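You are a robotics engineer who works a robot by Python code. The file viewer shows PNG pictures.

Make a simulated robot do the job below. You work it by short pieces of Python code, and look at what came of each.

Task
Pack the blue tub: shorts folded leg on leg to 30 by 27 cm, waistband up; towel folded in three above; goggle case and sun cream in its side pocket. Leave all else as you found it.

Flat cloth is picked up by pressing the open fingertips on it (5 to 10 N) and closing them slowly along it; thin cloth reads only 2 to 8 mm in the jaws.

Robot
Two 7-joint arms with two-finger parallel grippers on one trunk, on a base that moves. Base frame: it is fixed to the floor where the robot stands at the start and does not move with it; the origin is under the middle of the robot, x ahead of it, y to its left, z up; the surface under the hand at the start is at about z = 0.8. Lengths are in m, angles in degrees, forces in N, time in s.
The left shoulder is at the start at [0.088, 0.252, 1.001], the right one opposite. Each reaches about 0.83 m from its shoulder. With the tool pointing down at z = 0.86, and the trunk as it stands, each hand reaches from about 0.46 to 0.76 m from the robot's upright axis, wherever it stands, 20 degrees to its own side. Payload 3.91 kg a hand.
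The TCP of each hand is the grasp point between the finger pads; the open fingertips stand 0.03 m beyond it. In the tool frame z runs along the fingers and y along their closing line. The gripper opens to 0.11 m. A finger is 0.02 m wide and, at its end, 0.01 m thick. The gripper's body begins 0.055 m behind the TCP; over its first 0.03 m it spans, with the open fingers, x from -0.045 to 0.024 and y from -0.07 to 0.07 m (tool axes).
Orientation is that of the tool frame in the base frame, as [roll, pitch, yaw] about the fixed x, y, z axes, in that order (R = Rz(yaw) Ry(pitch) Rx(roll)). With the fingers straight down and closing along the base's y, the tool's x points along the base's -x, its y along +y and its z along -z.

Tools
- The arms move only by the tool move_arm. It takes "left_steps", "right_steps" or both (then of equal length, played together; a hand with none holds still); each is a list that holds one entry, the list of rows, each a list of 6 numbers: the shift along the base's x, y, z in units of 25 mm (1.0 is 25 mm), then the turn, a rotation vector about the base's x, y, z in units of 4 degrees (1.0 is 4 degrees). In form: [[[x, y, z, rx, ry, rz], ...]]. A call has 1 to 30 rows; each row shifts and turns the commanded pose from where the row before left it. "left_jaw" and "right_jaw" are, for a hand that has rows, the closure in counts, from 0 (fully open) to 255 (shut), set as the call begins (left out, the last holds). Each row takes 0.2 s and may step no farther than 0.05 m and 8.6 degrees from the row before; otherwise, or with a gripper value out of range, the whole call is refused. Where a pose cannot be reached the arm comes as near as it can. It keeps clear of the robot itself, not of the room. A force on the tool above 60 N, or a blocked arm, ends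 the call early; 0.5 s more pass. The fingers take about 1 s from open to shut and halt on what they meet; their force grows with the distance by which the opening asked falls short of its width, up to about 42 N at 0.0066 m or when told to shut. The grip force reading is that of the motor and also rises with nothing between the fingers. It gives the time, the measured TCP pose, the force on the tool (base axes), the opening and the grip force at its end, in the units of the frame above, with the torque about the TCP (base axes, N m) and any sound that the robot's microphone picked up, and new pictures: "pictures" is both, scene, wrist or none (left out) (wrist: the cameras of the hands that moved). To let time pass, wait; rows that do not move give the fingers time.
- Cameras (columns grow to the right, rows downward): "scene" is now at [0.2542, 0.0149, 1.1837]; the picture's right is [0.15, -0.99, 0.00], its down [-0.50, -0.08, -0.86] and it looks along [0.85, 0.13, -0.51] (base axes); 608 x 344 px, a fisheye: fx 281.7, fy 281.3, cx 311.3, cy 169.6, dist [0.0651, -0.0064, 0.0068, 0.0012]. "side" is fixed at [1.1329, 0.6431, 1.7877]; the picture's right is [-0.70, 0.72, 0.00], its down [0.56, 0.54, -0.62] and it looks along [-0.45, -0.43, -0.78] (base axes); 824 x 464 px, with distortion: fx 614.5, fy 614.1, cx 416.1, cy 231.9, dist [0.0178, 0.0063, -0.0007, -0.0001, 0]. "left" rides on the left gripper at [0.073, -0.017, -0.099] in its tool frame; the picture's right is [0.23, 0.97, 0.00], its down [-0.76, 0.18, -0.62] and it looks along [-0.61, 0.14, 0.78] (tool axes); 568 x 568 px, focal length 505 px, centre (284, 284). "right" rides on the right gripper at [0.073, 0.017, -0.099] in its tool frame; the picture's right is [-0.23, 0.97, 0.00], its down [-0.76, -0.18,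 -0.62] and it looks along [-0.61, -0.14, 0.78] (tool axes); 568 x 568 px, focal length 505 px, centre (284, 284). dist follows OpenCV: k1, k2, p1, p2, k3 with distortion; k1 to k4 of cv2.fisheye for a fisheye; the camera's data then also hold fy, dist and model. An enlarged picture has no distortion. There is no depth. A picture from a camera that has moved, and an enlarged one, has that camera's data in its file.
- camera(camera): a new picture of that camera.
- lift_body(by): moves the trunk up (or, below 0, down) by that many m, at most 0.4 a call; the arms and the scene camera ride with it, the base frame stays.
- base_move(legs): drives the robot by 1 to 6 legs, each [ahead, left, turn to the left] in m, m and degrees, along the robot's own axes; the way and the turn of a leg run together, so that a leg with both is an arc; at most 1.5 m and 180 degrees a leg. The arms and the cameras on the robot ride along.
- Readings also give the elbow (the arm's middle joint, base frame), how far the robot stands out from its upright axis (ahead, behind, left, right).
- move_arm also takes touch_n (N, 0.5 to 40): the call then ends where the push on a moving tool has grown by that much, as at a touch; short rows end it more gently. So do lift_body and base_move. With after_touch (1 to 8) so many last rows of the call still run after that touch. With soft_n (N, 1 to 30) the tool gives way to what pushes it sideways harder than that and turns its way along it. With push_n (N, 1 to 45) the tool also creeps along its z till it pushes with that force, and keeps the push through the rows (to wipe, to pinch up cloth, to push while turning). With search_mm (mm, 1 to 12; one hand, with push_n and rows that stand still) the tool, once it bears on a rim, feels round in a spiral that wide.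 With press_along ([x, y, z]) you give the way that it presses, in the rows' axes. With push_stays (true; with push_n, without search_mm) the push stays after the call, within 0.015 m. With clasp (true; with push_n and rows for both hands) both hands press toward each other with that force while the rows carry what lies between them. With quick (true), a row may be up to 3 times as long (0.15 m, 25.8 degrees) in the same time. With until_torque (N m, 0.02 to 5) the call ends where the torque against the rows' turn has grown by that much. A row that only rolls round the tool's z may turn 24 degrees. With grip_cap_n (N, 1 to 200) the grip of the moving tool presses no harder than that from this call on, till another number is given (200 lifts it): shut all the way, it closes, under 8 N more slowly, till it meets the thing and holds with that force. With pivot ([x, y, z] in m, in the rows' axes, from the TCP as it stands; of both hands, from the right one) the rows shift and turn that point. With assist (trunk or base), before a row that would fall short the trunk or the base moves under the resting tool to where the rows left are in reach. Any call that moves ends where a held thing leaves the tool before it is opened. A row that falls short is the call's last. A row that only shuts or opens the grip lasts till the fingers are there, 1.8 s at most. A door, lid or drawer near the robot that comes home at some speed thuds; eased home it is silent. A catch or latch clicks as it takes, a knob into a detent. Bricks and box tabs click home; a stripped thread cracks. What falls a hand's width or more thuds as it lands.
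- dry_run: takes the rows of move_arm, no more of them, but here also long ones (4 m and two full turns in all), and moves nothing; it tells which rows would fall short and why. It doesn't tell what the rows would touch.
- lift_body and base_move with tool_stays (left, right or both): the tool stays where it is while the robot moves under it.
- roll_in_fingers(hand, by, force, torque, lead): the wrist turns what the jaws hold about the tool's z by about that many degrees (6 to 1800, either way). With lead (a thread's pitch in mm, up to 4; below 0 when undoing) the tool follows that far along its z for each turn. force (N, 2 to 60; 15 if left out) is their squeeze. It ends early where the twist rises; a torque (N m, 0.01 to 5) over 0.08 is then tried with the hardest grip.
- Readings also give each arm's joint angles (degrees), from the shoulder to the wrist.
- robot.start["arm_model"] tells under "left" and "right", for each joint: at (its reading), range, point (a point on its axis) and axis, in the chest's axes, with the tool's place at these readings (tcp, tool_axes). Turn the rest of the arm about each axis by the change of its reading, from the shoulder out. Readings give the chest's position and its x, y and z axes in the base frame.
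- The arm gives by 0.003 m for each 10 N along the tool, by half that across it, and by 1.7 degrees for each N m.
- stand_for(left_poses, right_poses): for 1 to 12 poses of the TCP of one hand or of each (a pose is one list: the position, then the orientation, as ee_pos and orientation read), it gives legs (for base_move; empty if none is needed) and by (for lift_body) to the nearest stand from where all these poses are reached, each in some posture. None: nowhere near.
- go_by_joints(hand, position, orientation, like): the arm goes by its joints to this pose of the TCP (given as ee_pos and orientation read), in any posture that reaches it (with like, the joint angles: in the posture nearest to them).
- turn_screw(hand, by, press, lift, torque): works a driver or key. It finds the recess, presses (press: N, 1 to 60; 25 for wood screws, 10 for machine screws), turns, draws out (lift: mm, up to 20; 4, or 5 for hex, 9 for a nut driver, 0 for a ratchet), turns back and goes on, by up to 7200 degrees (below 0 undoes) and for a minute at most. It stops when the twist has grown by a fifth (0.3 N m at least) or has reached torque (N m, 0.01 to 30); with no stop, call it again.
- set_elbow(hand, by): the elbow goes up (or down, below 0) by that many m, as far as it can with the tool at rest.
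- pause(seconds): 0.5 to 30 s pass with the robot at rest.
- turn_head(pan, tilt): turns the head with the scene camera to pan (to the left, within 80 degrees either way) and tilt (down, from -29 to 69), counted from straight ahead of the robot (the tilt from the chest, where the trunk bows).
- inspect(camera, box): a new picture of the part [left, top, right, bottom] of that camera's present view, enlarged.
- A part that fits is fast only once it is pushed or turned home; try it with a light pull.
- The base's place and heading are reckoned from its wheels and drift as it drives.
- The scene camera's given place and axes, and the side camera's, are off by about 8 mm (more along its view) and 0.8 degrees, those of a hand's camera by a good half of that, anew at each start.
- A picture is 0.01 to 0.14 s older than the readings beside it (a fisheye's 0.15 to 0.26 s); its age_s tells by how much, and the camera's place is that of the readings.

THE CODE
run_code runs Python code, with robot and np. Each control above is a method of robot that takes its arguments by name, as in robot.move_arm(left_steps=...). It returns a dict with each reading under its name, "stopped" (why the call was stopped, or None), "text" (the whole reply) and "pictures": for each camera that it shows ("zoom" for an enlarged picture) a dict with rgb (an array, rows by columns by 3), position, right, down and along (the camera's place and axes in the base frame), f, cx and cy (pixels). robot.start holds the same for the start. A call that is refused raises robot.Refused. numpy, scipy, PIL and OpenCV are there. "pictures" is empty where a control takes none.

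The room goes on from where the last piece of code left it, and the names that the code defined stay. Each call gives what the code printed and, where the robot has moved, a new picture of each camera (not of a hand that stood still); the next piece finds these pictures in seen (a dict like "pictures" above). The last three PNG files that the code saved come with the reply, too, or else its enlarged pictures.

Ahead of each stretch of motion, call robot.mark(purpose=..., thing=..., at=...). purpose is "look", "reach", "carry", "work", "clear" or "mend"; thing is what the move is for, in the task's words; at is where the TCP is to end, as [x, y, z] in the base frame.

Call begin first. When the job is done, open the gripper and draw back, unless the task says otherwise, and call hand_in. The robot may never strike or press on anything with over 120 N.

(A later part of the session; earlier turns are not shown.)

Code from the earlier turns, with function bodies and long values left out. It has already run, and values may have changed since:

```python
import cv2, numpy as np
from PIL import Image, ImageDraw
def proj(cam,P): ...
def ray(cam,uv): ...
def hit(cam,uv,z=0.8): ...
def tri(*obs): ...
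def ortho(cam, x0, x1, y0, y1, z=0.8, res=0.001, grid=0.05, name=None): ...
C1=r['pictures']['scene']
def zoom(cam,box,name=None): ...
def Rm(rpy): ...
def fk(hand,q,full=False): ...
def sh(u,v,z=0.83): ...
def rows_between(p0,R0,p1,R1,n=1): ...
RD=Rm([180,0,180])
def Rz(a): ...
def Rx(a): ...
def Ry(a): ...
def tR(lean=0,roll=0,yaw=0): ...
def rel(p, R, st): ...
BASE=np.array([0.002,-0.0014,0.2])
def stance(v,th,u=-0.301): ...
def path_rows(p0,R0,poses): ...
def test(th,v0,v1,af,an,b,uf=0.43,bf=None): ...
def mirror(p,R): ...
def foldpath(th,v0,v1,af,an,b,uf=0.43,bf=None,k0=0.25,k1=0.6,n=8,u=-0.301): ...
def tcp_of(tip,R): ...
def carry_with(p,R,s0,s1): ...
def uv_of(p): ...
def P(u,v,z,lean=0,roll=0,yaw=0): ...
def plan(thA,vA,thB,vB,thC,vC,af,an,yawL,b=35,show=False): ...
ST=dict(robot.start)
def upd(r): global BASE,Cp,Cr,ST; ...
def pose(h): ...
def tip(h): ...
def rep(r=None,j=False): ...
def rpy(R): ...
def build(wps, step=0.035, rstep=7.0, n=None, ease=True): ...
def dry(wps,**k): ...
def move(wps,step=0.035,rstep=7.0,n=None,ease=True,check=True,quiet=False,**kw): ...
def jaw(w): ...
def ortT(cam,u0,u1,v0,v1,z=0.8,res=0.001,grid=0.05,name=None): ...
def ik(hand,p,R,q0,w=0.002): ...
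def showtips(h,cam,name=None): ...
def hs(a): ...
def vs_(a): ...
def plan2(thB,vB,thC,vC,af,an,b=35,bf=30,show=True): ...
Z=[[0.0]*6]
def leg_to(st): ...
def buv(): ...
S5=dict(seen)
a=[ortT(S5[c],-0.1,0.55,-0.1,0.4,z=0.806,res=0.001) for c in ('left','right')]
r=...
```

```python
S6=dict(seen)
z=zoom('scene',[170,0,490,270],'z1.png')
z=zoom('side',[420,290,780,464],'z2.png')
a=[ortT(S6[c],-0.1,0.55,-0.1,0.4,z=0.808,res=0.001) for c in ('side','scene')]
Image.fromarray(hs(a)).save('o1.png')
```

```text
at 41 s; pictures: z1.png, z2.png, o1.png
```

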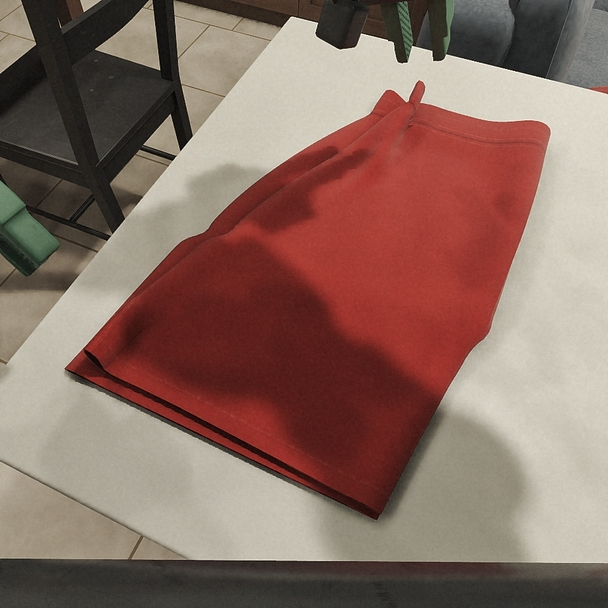

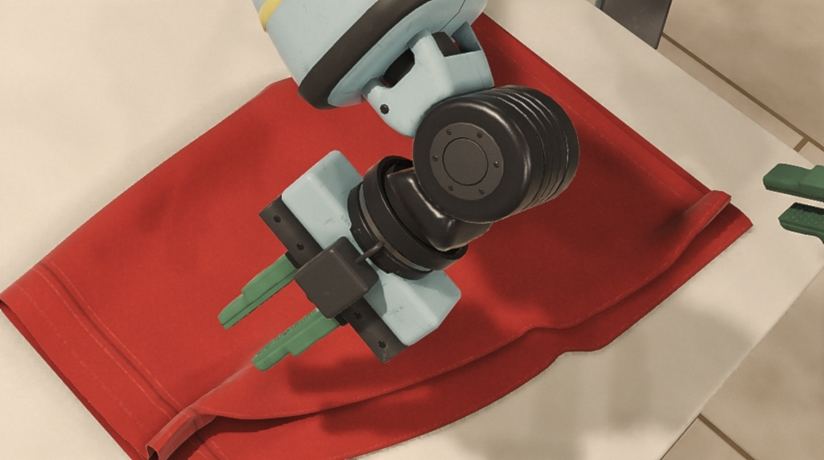

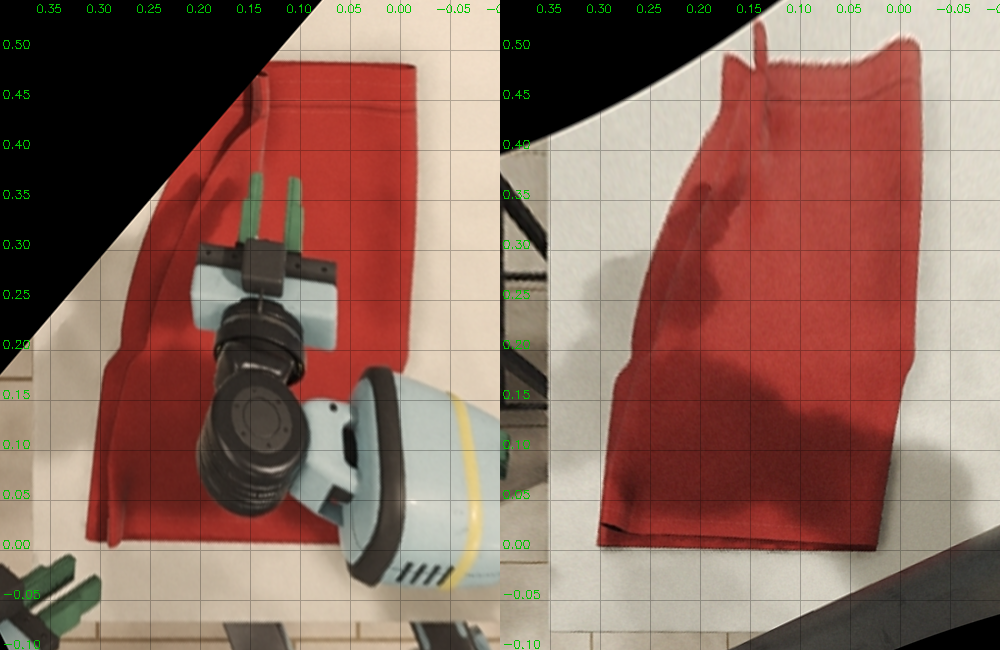

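```python
W={'left':[P(0.035,0.25,0.85,-3,-30),P(0.03,0.245,0.818,-3,-25),P(0.03,0.285,0.817,-3,-25),P(0.03,0.322,0.816,-3,-25),P(0.06,0.325,0.87,0,-15)],
   'right':[P(0.435,0.095,0.855,30,-15),P(0.452,0.10,0.822,30,-15),P(0.452,0.145,0.821,31,-14),P(0.452,0.188,0.821,33,-10),P(0.42,0.18,0.875,30,-5)]}
print(dry(W,step=0.018))
robot.mark(purpose='work',thing='shorts: smooth the curled corners',at=list(W['right'][3][0]))
r=move(W,step=0.018,left_jaw=jaw(0.004),right_jaw=jaw(0.004))
```

```text
every row is in reach
   left joints allow a turn about the tool's z of : [220.0, -130.0]
   right joints allow a turn about the tool's z of : [280.0, -70.0]
t 44.8 base [0.0622, 0.4132, 20.2] chest [0.1264, 0.4366, 1.0131]
  left tcp [0.4274, 0.7271, 0.8982] [-164.6, -0.1, 175.0] tip uv [0.0596 0.3246 0.8693] F [0.1, 0.3, 0.0] w 0.0043 g 0.1 
  right tcp [0.7583, 0.5461, 0.9009] [-174.3, 29.5, 177.8] tip uv [0.4199 0.1788 0.8749] F [-0.1, -0.2, -0.2] w 0.004 g 0.1
at 45 s; pictures: scene, right, left, side
```

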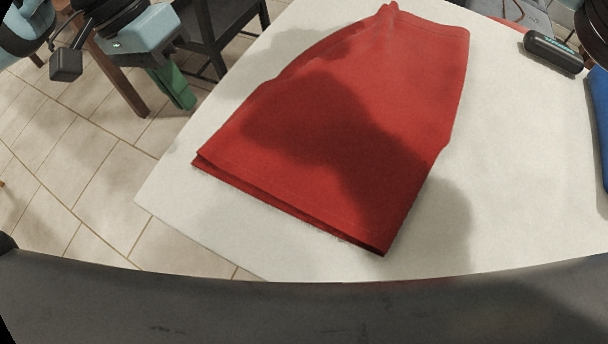

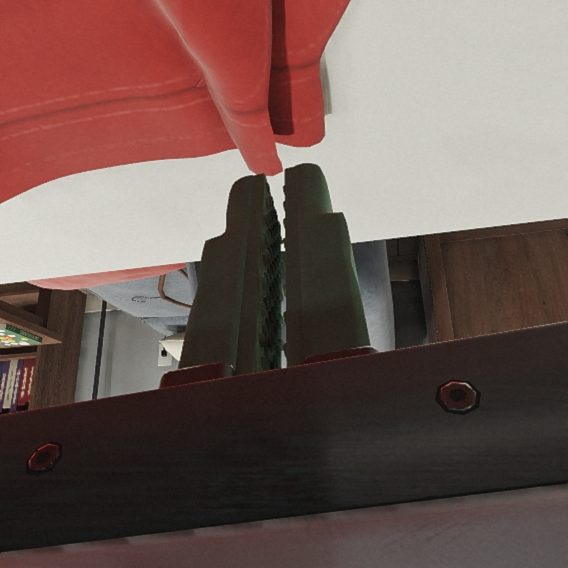

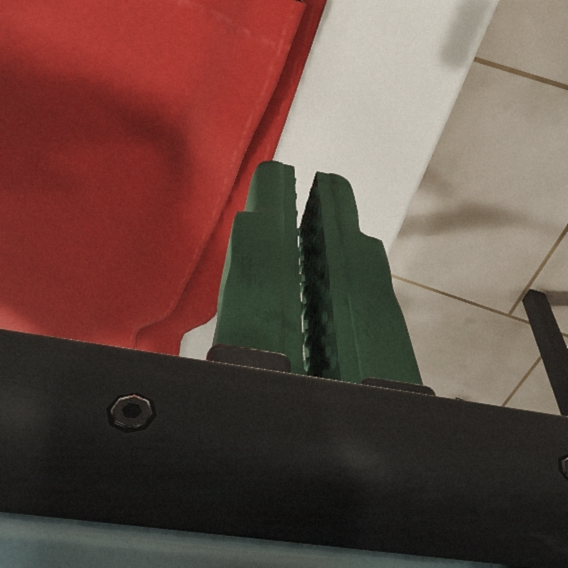

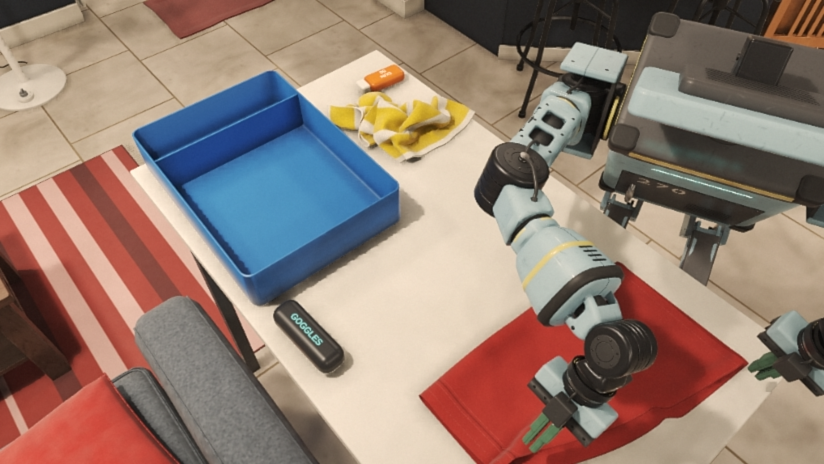

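```python
S7=dict(seen)
z=zoom('scene',[170,0,490,270],'z1.png')
a=[ortT(S7['side'],-0.1,0.55,-0.1,0.4,z=0.808,res=0.001),ortT(z,-0.1,0.55,-0.1,0.4,z=0.808,res=0.001)]
Image.fromarray(hs(a)).save('o1.png')
def redmask(im):
    im=im.astype(float); return ((im[...,0]>1.9*im[...,1])&(im[...,0]>50)).astype(np.uint8)
im=ortT(z,-0.1,0.55,-0.1,0.4,z=0.808,res=0.001,grid=0)
m=redmask(im); c=max(cv2.findContours(m,cv2.RETR_EXTERNAL,cv2.CHAIN_APPROX_NONE)[0],key=len)[:,0]
U=0.55-c[:,1]*0.001; V=0.4-c[:,0]*0.001
for ang in (0,4,5,6,7,8):
    t=np.radians(ang); A=U*np.cos(t)-V*np.sin(t); B=U*np.sin(t)+V*np.cos(t)
    print(ang,A.min().round(3),A.max().round(3),B.min().round(3),B.max().round(3),(B.max()-B.min()).round(3))
```

```text
0 0.0 0.517 -0.021 0.305 0.326
4 -0.017 0.507 -0.001 0.306 0.307
5 -0.022 0.507 0.002 0.306 0.304
6 -0.027 0.506 0.006 0.306 0.3
7 -0.033 0.505 0.009 0.306 0.297
8 -0.038 0.504 0.012 0.306 0.293
at 45 s; pictures: z1.png, o1.png
```

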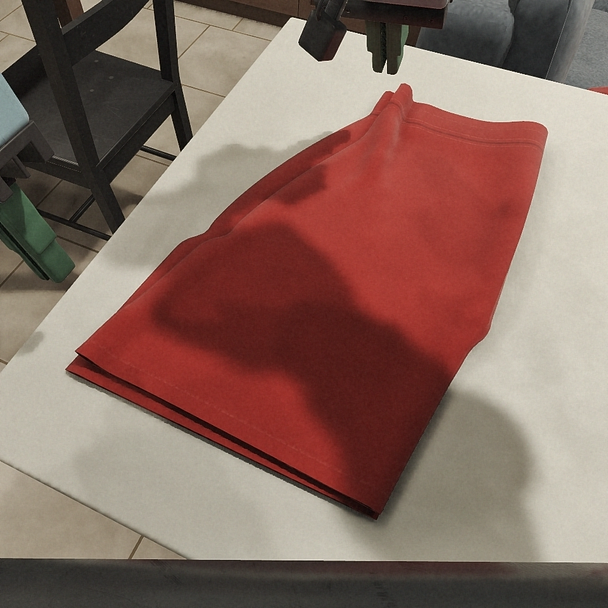

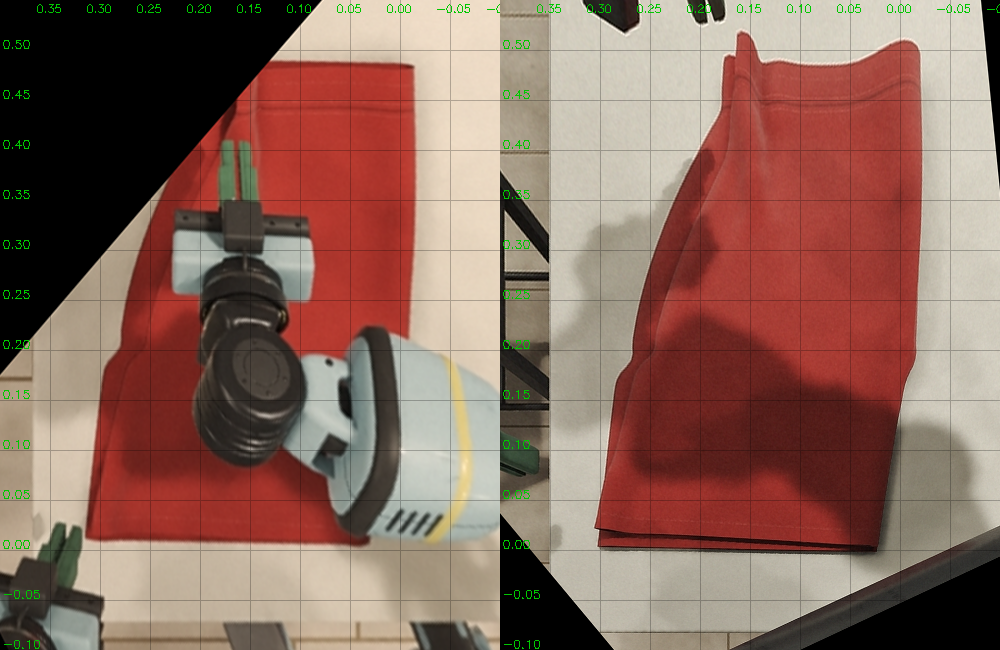

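```python
def ab(a,b,ang=6):
    t=np.radians(ang); return a*np.cos(t)+b*np.sin(t), -a*np.sin(t)+b*np.cos(t)
uR,vR=ab(0.238,0.045); uL,vL=ab(0.238,0.23)
print(uR,vR,uL,vL)
W={'left':[P(0.15,0.28,0.895,0,0,-45),P(uL-0.01,vL+0.005,0.875,0,0,-92),P(uL,vL,0.826,0,0,-96)],
   'right':[P(0.34,0.085,0.90,14,0,-45),P(uR+0.01,vR+0.002,0.875,0,0,-92),P(uR,vR,0.826,0,0,-96)]}
print(dry(W))
robot.mark(purpose='reach',thing='shorts: cross fold line',at=list(W['right'][-1][0]))
r=move(W,left_jaw=jaw(0.07),right_jaw=jaw(0.07),rstep=8)
rep(None,True)
```

```text
0.24139999194469344 0.01987571103387077 0.26073775764920937 0.20386226167700136
every row is in reach
   left joints allow a turn about the tool's z of : [110.0, -230.0]
   right joints allow a turn about the tool's z of : [160.0, -180.0]
t 48.3 base [0.0622, 0.4132, 20.2] chest [0.1265, 0.4366, 1.0131]
  left tcp [0.6173, 0.5803, 0.8557] [-179.9, -0.1, 79.0] tip uv [0.2616 0.2029 0.8257] F [-0.2, 0.2, 0.0] w 0.0696 g 0.1 
  right tcp [0.5808, 0.3996, 0.8554] [179.9, 0.2, 79.1] tip uv [0.241  0.0196 0.8254] F [0.0, 0.2, 0.2] w 0.0693 g 0.1 
t 48.3 base [0.0622, 0.4132, 20.2] chest [0.1265, 0.4366, 1.0131]
  left tcp [0.6173, 0.5803, 0.8557] [-179.9, -0.1, 79.0] tip uv [0.2616 0.2029 0.8257] F [-0.2, 0.2, 0.0] w 0.0696 g 0.1 [129.7, 1.2, -88.1, 65.0, 92.8, -93.6, -57.1]
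  right tcp [0.5808, 0.3996, 0.8554] [179.9, 0.2, 79.1] tip uv [0.241  0.0196 0.8254] F [0.0, 0.2, 0.2] w 0.0693 g 0.1 [137.6, 44.2, -97.0, 112.7, -81.6, 88.2, 8.7]
at 48 s; pictures: scene, right, left, side
```

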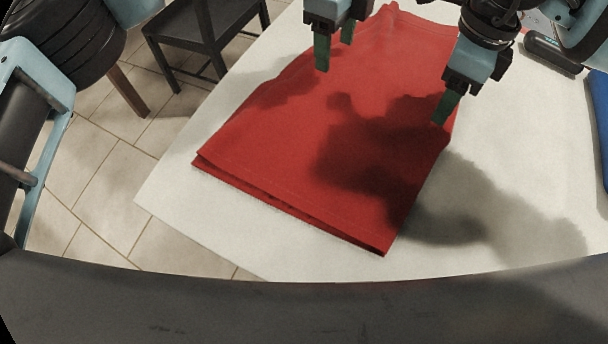

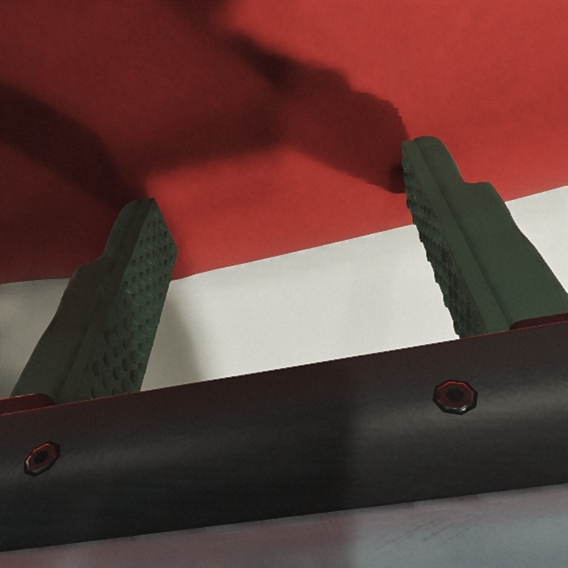

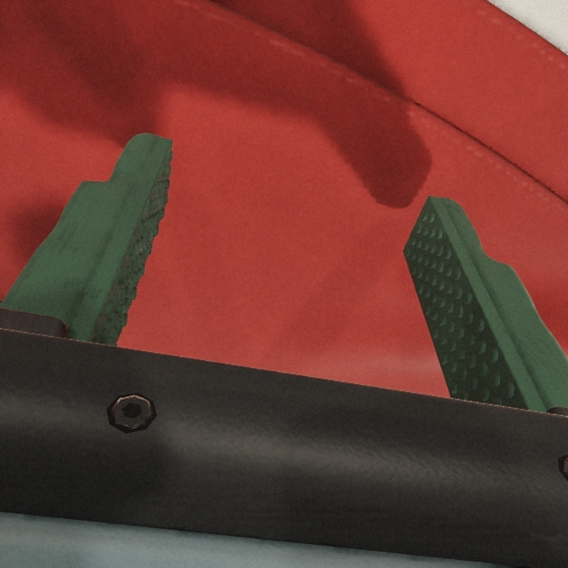

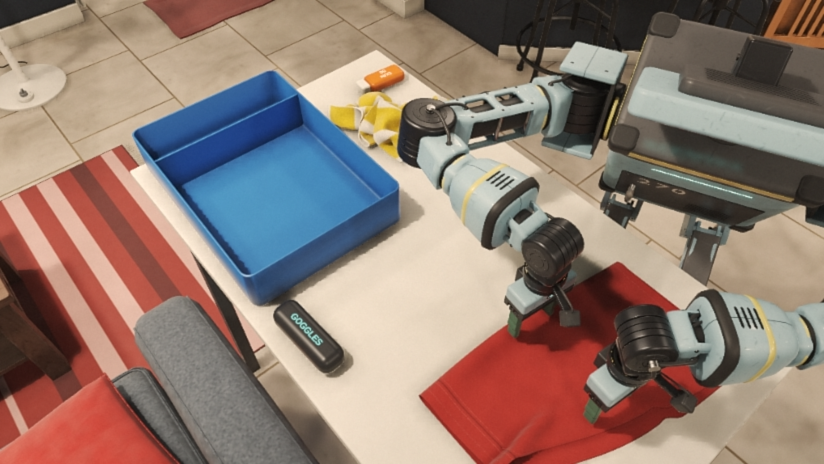

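```python
S8=dict(seen)
def markfing(im,h,u1,v1,res):
    p,R=pose(h); w=ST[h+'_width']
    for sy in(-1,1):
        q=[uv_of(p+R@[sx,sy*(w/2+t),0.03]) for sx,t in((-.01,0),(.01,0),(.01,.01),(-.01,.01))]
        cv2.polylines(im,[np.array([[(v1-x[1])/res,(u1-x[0])/res] for x in q]).astype(np.int32)],True,(0,255,255),1)
    return im
a=[markfing(ortT(S8['left'],0.15,0.36,0.08,0.30,z=0.812,res=0.0005,grid=0.02),'left',0.36,0.30,0.0005),markfing(ortT(S8['right'],0.15,0.36,-0.1,0.12,z=0.812,res=0.0005,grid=0.02),'right',0.36,0.12,0.0005)]
Image.fromarray(hs(a)).save('o1.png')
```

```text
at 48 s; pictures: o1.png
```

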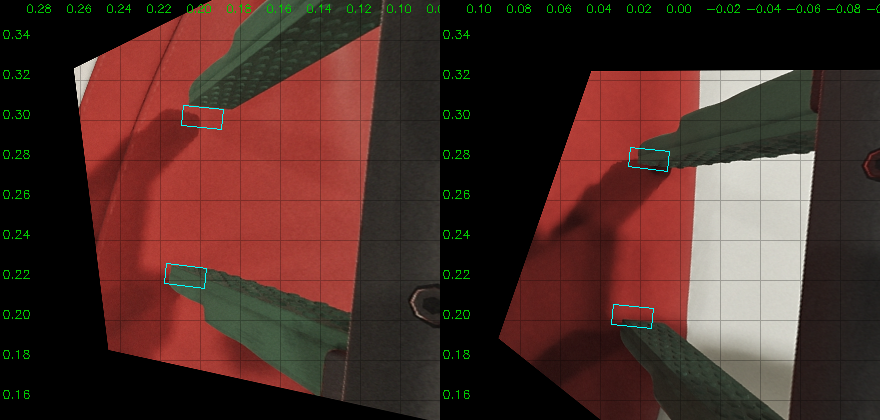

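```python
robot.mark(purpose='work',thing='shorts: pinch the cross fold',at=list(P(uR,vR,0.805)[0]))
lrow=[list(np.r_[(sh(0,0.008,0)-sh(0,0,0))/0.025/2,0,0,0])]*2
r=upd(robot.move_arm(left_steps=[lrow+Z*8],right_steps=[Z*10],push_n=9)); rep(r)
r=upd(robot.move_arm(left_steps=[Z*5],right_steps=[Z*5],push_n=9,left_jaw=255,right_jaw=255,grip_cap_n=7.5)); rep(r)
```

```text
left_mean force : [0.83, 0.18, 4.76]
   right_mean force : [0.29, 0.72, 3.84]
   left joints allow a turn about the tool's z of : [110.0, -230.0]
   right joints allow a turn about the tool's z of : [160.0, -180.0]
t 50.4 base [0.0622, 0.4132, 20.2] chest [0.1258, 0.4367, 1.0132]
  left tcp [0.6178, 0.5886, 0.8367] [179.8, 0.0, 79.1] tip uv [0.2615 0.2112 0.8067] F [1.5, 0.2, 8.6] w 0.0693 g 0.0 
  right tcp [0.5808, 0.4008, 0.8365] [179.5, 0.0, 79.2] tip uv [0.2412 0.0208 0.8065] F [0.8, 1.6, 8.1] w 0.0693 g 0.1 
   left_mean force : [-0.44, -0.26, 9.22]
   right_mean force : [0.06, 1.15, 8.98]
   left joints allow a turn about the tool's z of : [110.0, -230.0]
   right joints allow a turn about the tool's z of : [160.0, -180.0]
t 56.0 base [0.0622, 0.4132, 20.2] chest [0.1256, 0.4366, 1.0132]
  left tcp [0.6169, 0.5882, 0.837] [179.5, 0.1, 79.0] tip uv [0.2608 0.2106 0.807 ] F [-0.8, -0.2, 9.9] w 0.0139 g 6.4 
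  right tcp [0.5806, 0.4005, 0.8365] [180.0, -0.1, 79.4] tip uv [0.2407 0.0206 0.8065] F [0.1, 1.3, 8.0] w 0.0178 g 4.7
at 56 s; pictures: scene, right, left, side
```

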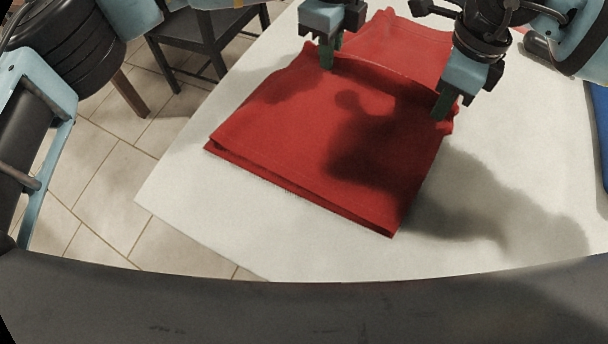

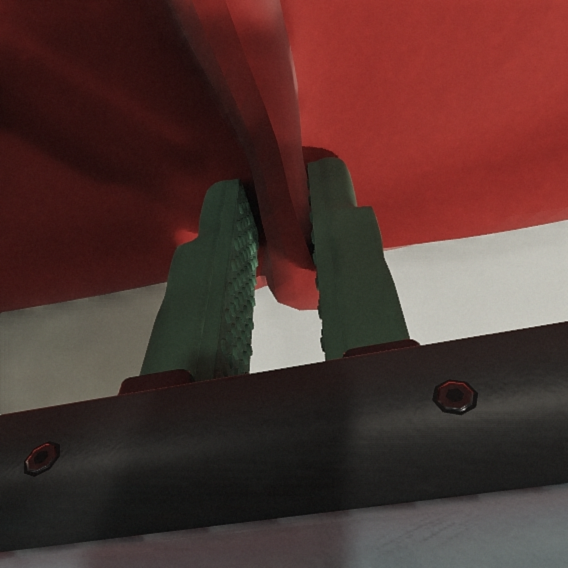

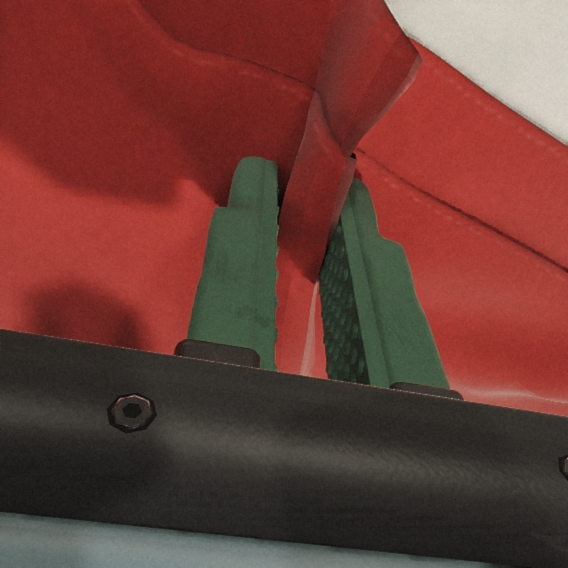

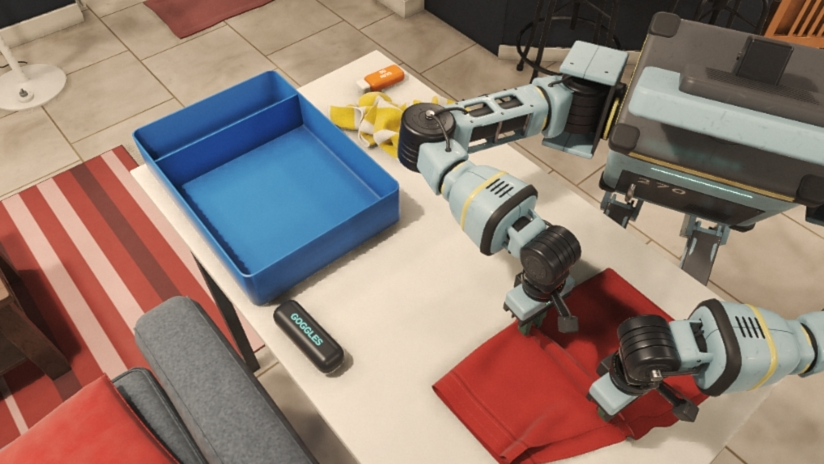

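```python
def pair(c,z,ang,lean,sp,yaw=-90):
    # c: world xy of the middle between the fingertips; ang: world heading of the laying axis
    R=Rz(ang)@Ry(-lean)@Rz(yaw)@RD; b=Rz(ang)@np.array([0,1.,0]); m=np.array([c[0],c[1],z])
    return (tcp_of(m+b*sp/2,R),R),(tcp_of(m-b*sp/2,R),R)
def pairs(lst):
    x=[pair(*a) for a in lst]; return {'left':[a[0] for a in x],'right':[a[1] for a in x]}
def rxy(ah,le): return BASE[:2]+Rz(BASE[2])[:2,:2]@[ah,le]
r=upd(robot.move_arm(left_steps=[Z*1],right_steps=[Z*1],left_jaw=255,right_jaw=255,grip_cap_n=35)); rep(r)
c0=(tip('left')+tip('right'))[:2]/2; SP=np.linalg.norm((tip('left')-tip('right'))[:2]); print(c0,SP)
cE=rxy(0.58,-0.015)
W=pairs([(c0,0.88,-11,0,SP),(c0+0.1*(cE-c0),0.99,-9,8,SP),(c0+0.45*(cE-c0),1.09,2,27,SP),(cE,1.18,BASE[2],45,SP)])
print(dry(W,step=0.025))
robot.mark(purpose='carry',thing='shorts',at=list(W['right'][-1][0]))
r=move(W,step=0.025,rstep=5)
```

```text
left_mean force : [-0.04, -0.57, 9.44]
   right_mean force : [0.37, 1.57, 9.54]
   left joints allow a turn about the tool's z of : [110.0, -230.0]
   right joints allow a turn about the tool's z of : [160.0, -180.0]
t 57.2 base [0.0622, 0.4132, 20.2] chest [0.1257, 0.4365, 1.0132]
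  left tcp [0.6174, 0.5883, 0.8371] [179.6, 0.2, 78.9] tip uv [0.2612 0.2107 0.8071] F [0.0, -1.2, 9.4] w 0.0089 g 33.5 
  right tcp [0.5806, 0.4011, 0.8369] [179.5, -0.3, 78.9] tip uv [0.2409 0.0213 0.8069] F [1.5, 2.3, 9.5] w 0.0083 g 32.3 
[0.59923625 0.49468033] 0.19052100610049297
every row is in reach
   left joints allow a turn about the tool's z of : [140.0, -200.0]
   right joints allow a turn about the tool's z of : [200.0, -140.0]
t 61.2 base [0.0622, 0.4132, 20.2] chest [0.1268, 0.4365, 1.0128]
  left tcp [0.5594, 0.6813, 1.1963] [135.2, -0.2, 110.3] tip uv [0.2142 0.3075 1.175 ] F [0.8, -2.7, -1.3] w 0.0083 g 32.0 
  right tcp [0.6249, 0.5019, 1.197] [135.6, 0.5, 110.1] tip uv [0.2951 0.1342 1.1756] F [-1.6, 2.1, -1.6] w 0.0076 g 32.4
at 61 s; pictures: scene, right, left, side
```

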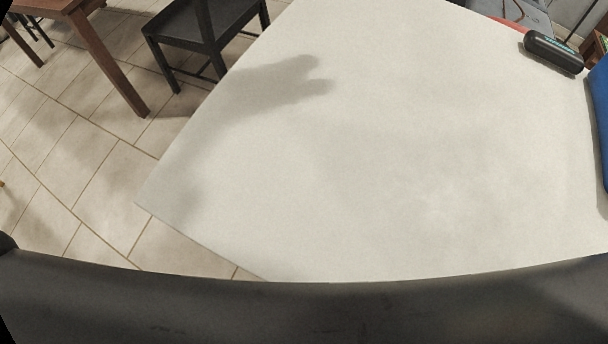

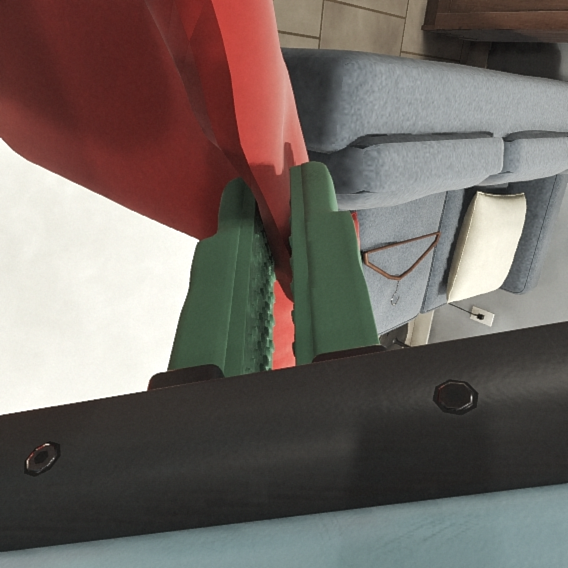

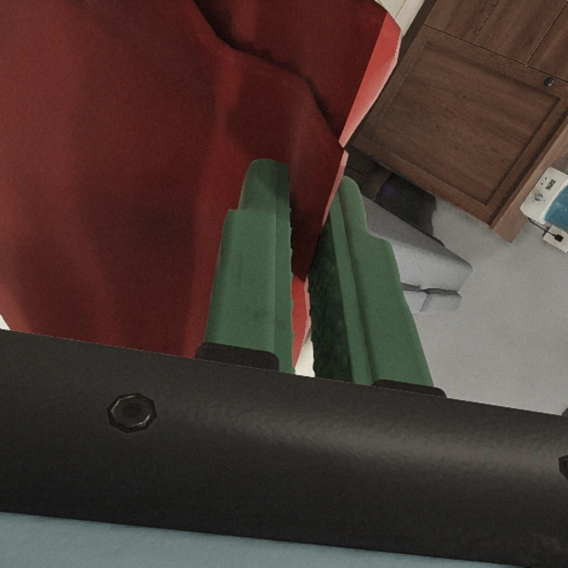

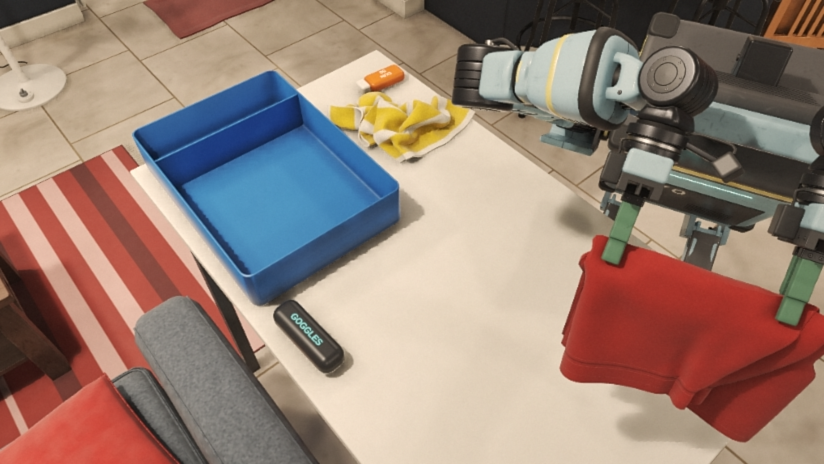

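```python
def legs_to(sts):
    cur=BASE.copy(); out=[]
    for st in sts:
        th=st[2]-cur[2]; d=Rz(-cur[2]-th/2)[:2,:2]@(np.asarray(st[:2])-cur[:2]); d=d/np.sinc(np.radians(th/2)/np.pi)
        out.append([float(d[0]),float(d[1]),float(th)]); cur=np.array(st,float)
    return out
T1=stance(-0.52,-1,-0.297); print(T1)
lg=legs_to([stance(-0.265,12,-0.302),T1]); print(lg)
robot.mark(purpose='carry',thing='shorts',at=[0.59,-0.26,1.2])
r=upd(robot.base_move(legs=lg)); rep(r); print(buv())
```

```text
[-2.19081156e-03 -9.11359874e-02 -6.00000000e+00]
[[-0.10481184562151126, -0.23229155563069437, -13.2], [-0.01950549855906682, -0.2548515679412884, -13.0]]
t 67.8 base [-0.0049, -0.0958, -6.7] chest [0.0626, -0.1029, 1.0127]
  left tcp [0.5599, -0.0793, 1.1964] [135.4, -0.1, 83.6] tip uv [ 0.283  -0.4597  1.175 ] F [-0.4, -2.6, -1.4] w 0.0079 g 32.4 
  right tcp [0.537, -0.2691, 1.1956] [135.3, 0.6, 83.6] tip uv [ 0.2767 -0.651   1.1743] F [-0.3, 2.3, -1.7] w 0.0073 g 35.3 
(array([-0.299, -0.525]), np.float64(-1.7))
at 68 s; pictures: scene, right, left, side
```

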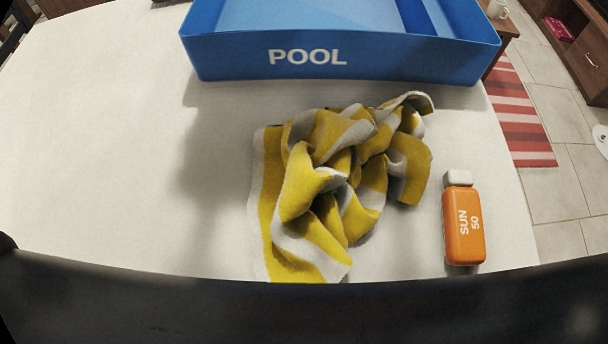

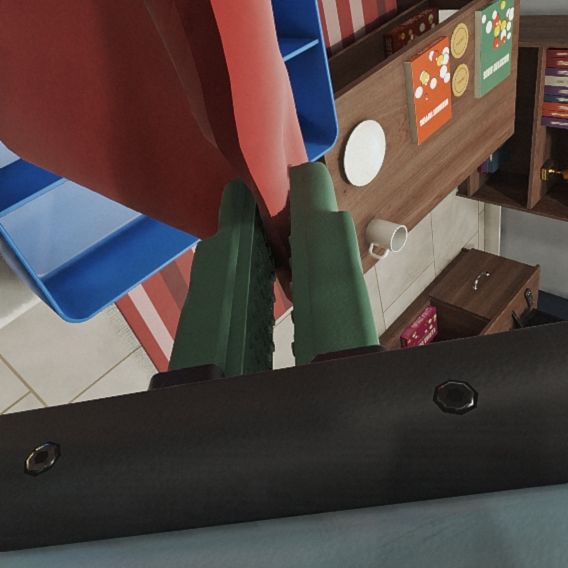

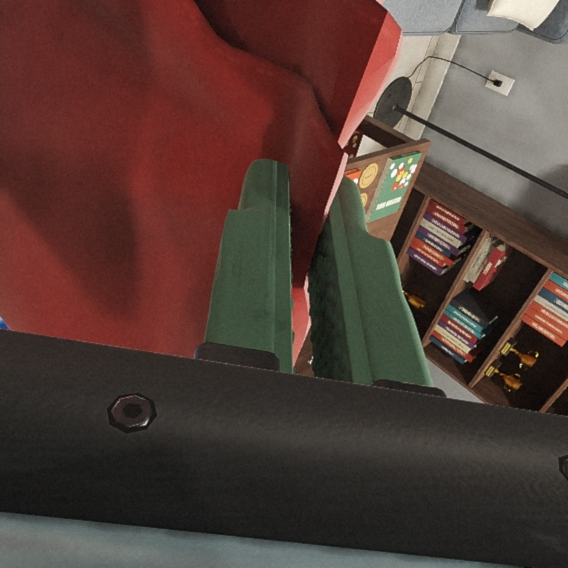

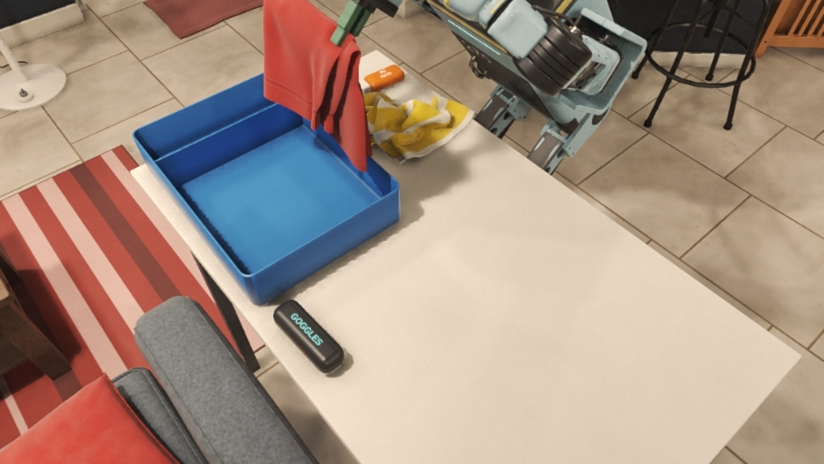

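```python
S9=dict(seen)
z=zoom('side',[220,0,420,200],'z1.png')
zs=zoom('scene',[160,0,520,120])
a=[ortT(S9['side'],0.18,0.64,-0.88,-0.30,z=0.897,res=0.001),ortT(zs,0.18,0.64,-0.88,-0.30,z=0.897,res=0.001)]
b=[ortT(S9['right'],0.18,0.64,-0.88,-0.30,z=0.897,res=0.001),ortT(C1,0.18,0.64,-0.88,-0.30,z=0.897,res=0.001)]
Image.fromarray(vs_([hs(a),hs(b)])).save('o1.png')
Zt2=zoom('scene',[230,70,510,300],'z2.png')
```

```text
at 70 s; pictures: z1.png, o1.png, z2.png
```

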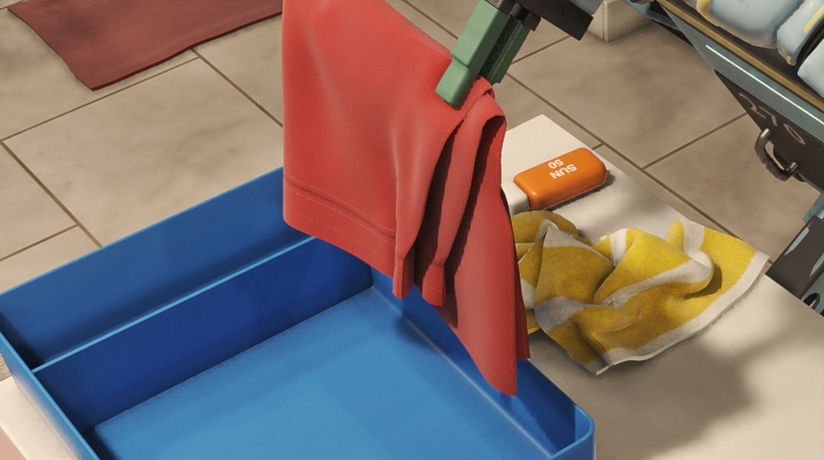

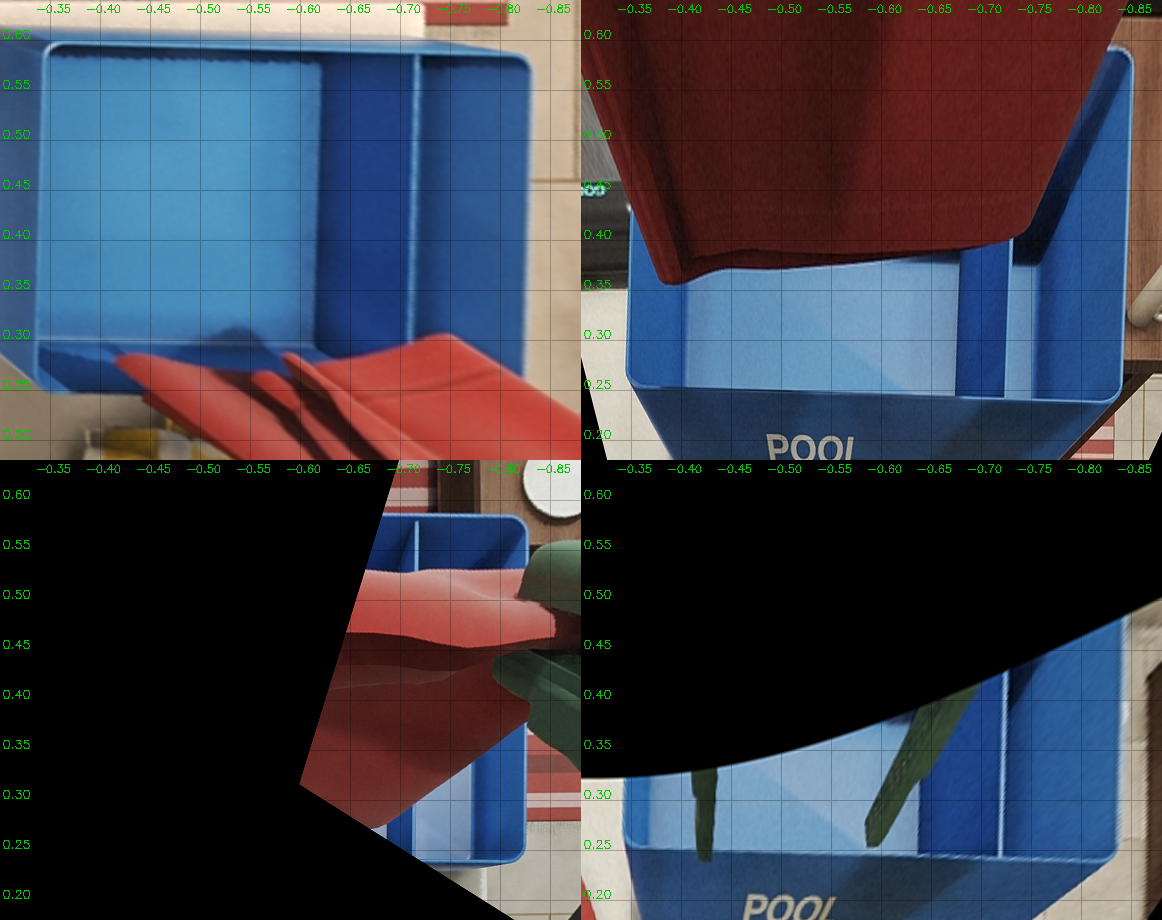

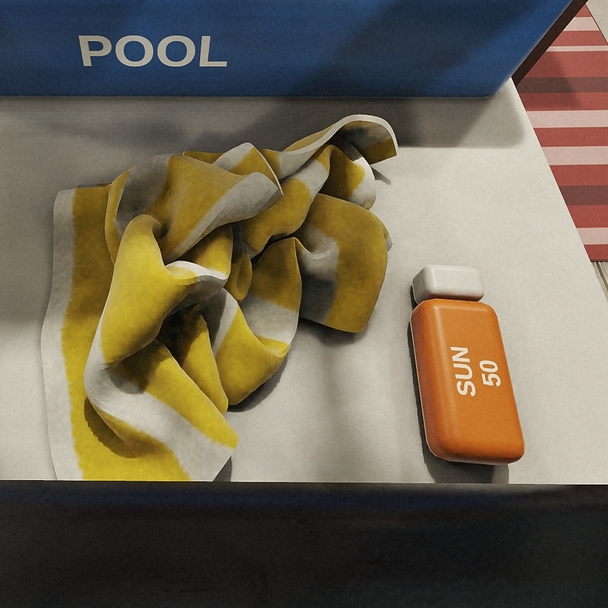

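```python
def tub(u,dv=0.0):
    # centre line of the bay, turned 1.1 deg against the table axes
    return sh(u,-0.53-0.015+dv-(u-0.415)*np.tan(np.radians(1.1)))[:2]
TH=-6.1
W=pairs([(tub(0.40),1.17,TH,55,SP),(tub(0.515),1.135,TH,68,SP),(tub(0.54),1.075,TH,68,SP)])
W2=pairs([(tub(0.52),1.04,TH,64,SP),(tub(0.485),1.008,TH,58,SP),(tub(0.43),0.955,TH,46,SP),(tub(0.378),0.90,TH,31,SP),(tub(0.345),0.862,TH,20,SP),(tub(0.333),0.846,TH,15,SP)])
print(dry({h:W[h]+W2[h] for h in W},step=0.03))
robot.mark(purpose='carry',thing='shorts into the tub',at=list(W2['right'][-1][0]))
r=move(W,step=0.022,rstep=4)
```

```text
every row is in reach
   left joints allow a turn about the tool's z of : [150.0, -250.0]
   right joints allow a turn about the tool's z of : [220.0, -150.0]
t 73.2 base [-0.005, -0.0959, -6.7] chest [0.0625, -0.1028, 1.0125]
  left tcp [0.8107, -0.0934, 1.0867] [112.2, 0.2, 83.7] tip uv [ 0.5408 -0.4521  1.0754] F [-0.6, -1.7, -1.3] w 0.0073 g 33.5 
  right tcp [0.7918, -0.2826, 1.086] [112.3, -0.1, 84.1] tip uv [ 0.5384 -0.642   1.0746] F [-1.3, 1.7, -1.6] w 0.0073 g 35.2
at 73 s; pictures: scene, right, left, side
```

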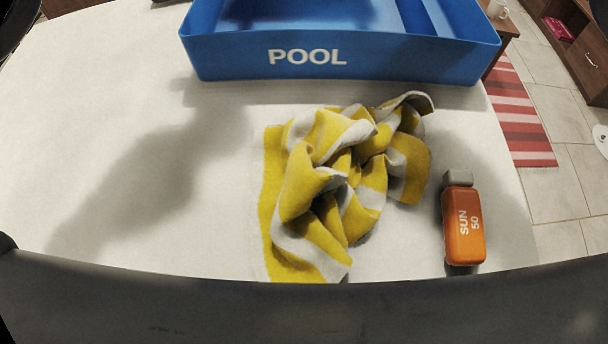

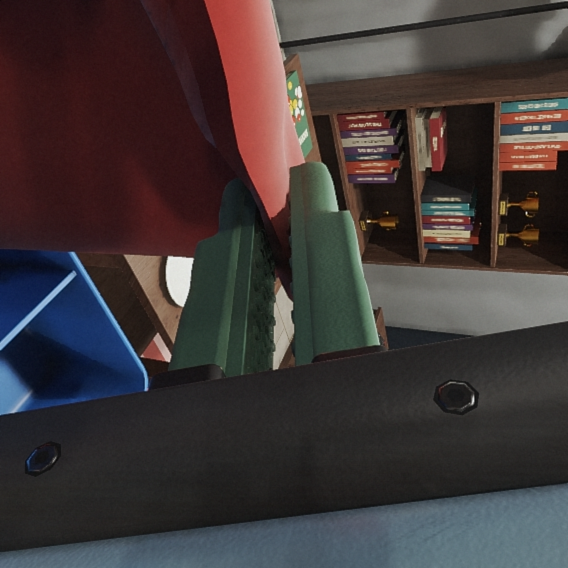

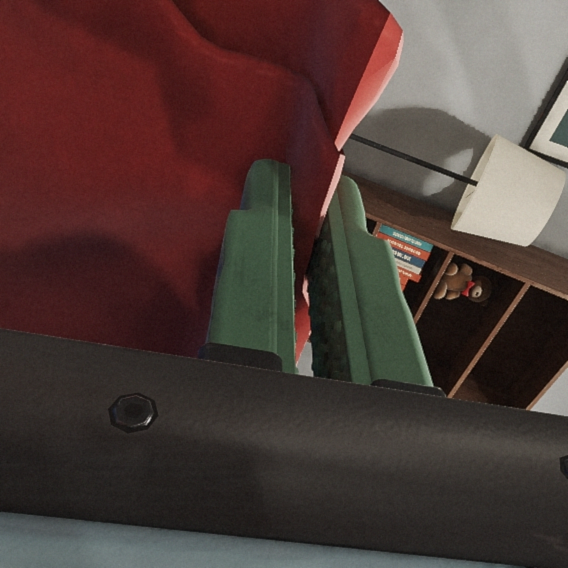

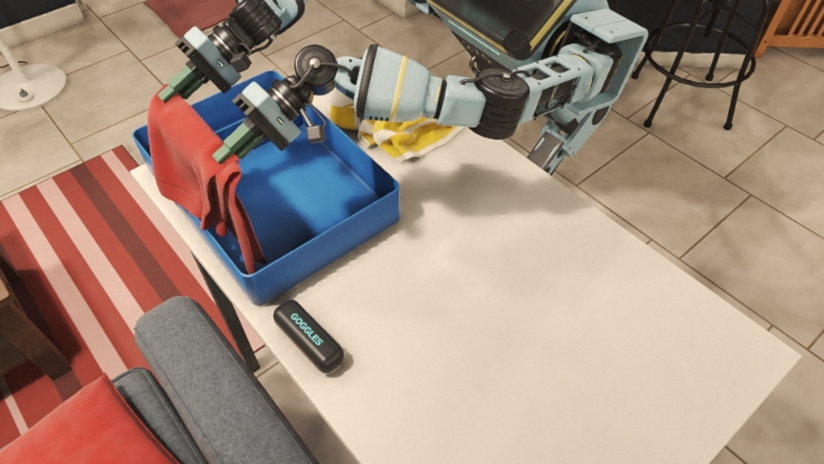

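```python
z=zoom('side',[120,80,340,310],'z1.png')
z=zoom('side',[140,140,290,290],'z2.png')
```

```text
at 75 s; pictures: z1.png, z2.png
```

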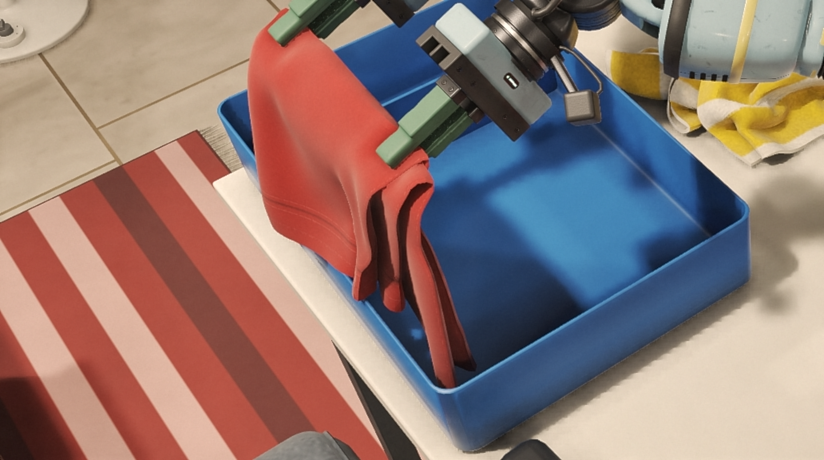

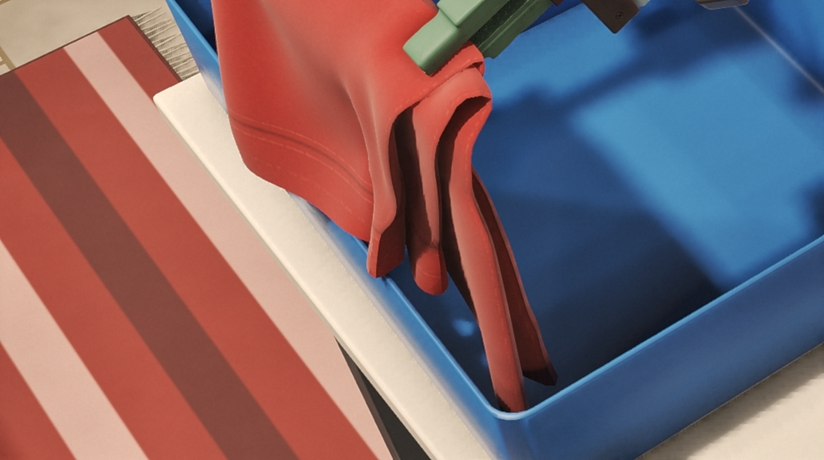

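```python
W2=pairs([(tub(0.528),1.035,TH,64,SP),(tub(0.50),1.003,TH,59,SP),(tub(0.462),0.97,TH,52,SP),(tub(0.42),0.932,TH,42,SP),(tub(0.378),0.89,TH,30,SP),(tub(0.347),0.86,TH,20,SP),(tub(0.335),0.847,TH,15,SP)])
r=move(W2,step=0.018,rstep=4)
z=zoom('side',[120,60,420,310],'z1.png')
```

```text
left joints allow a turn about the tool's z of : [140.0, -200.0]
   right joints allow a turn about the tool's z of : [200.0, -140.0]
t 78.8 base [-0.005, -0.0959, -6.7] chest [0.062, -0.1027, 1.0138]
  left tcp [0.6279, -0.0744, 0.8766] [164.5, -0.2, 83.7] tip uv [ 0.3373 -0.4485  0.8477] F [0.3, -1.5, -0.5] w 0.0073 g 33.2 
  right tcp [0.606, -0.2639, 0.8762] [164.6, 0.2, 83.9] tip uv [ 0.3319 -0.6394  0.8473] F [-0.1, 1.6, -0.5] w 0.0073 g 34.2
at 80 s; pictures: scene, right, left, side, z1.png
```

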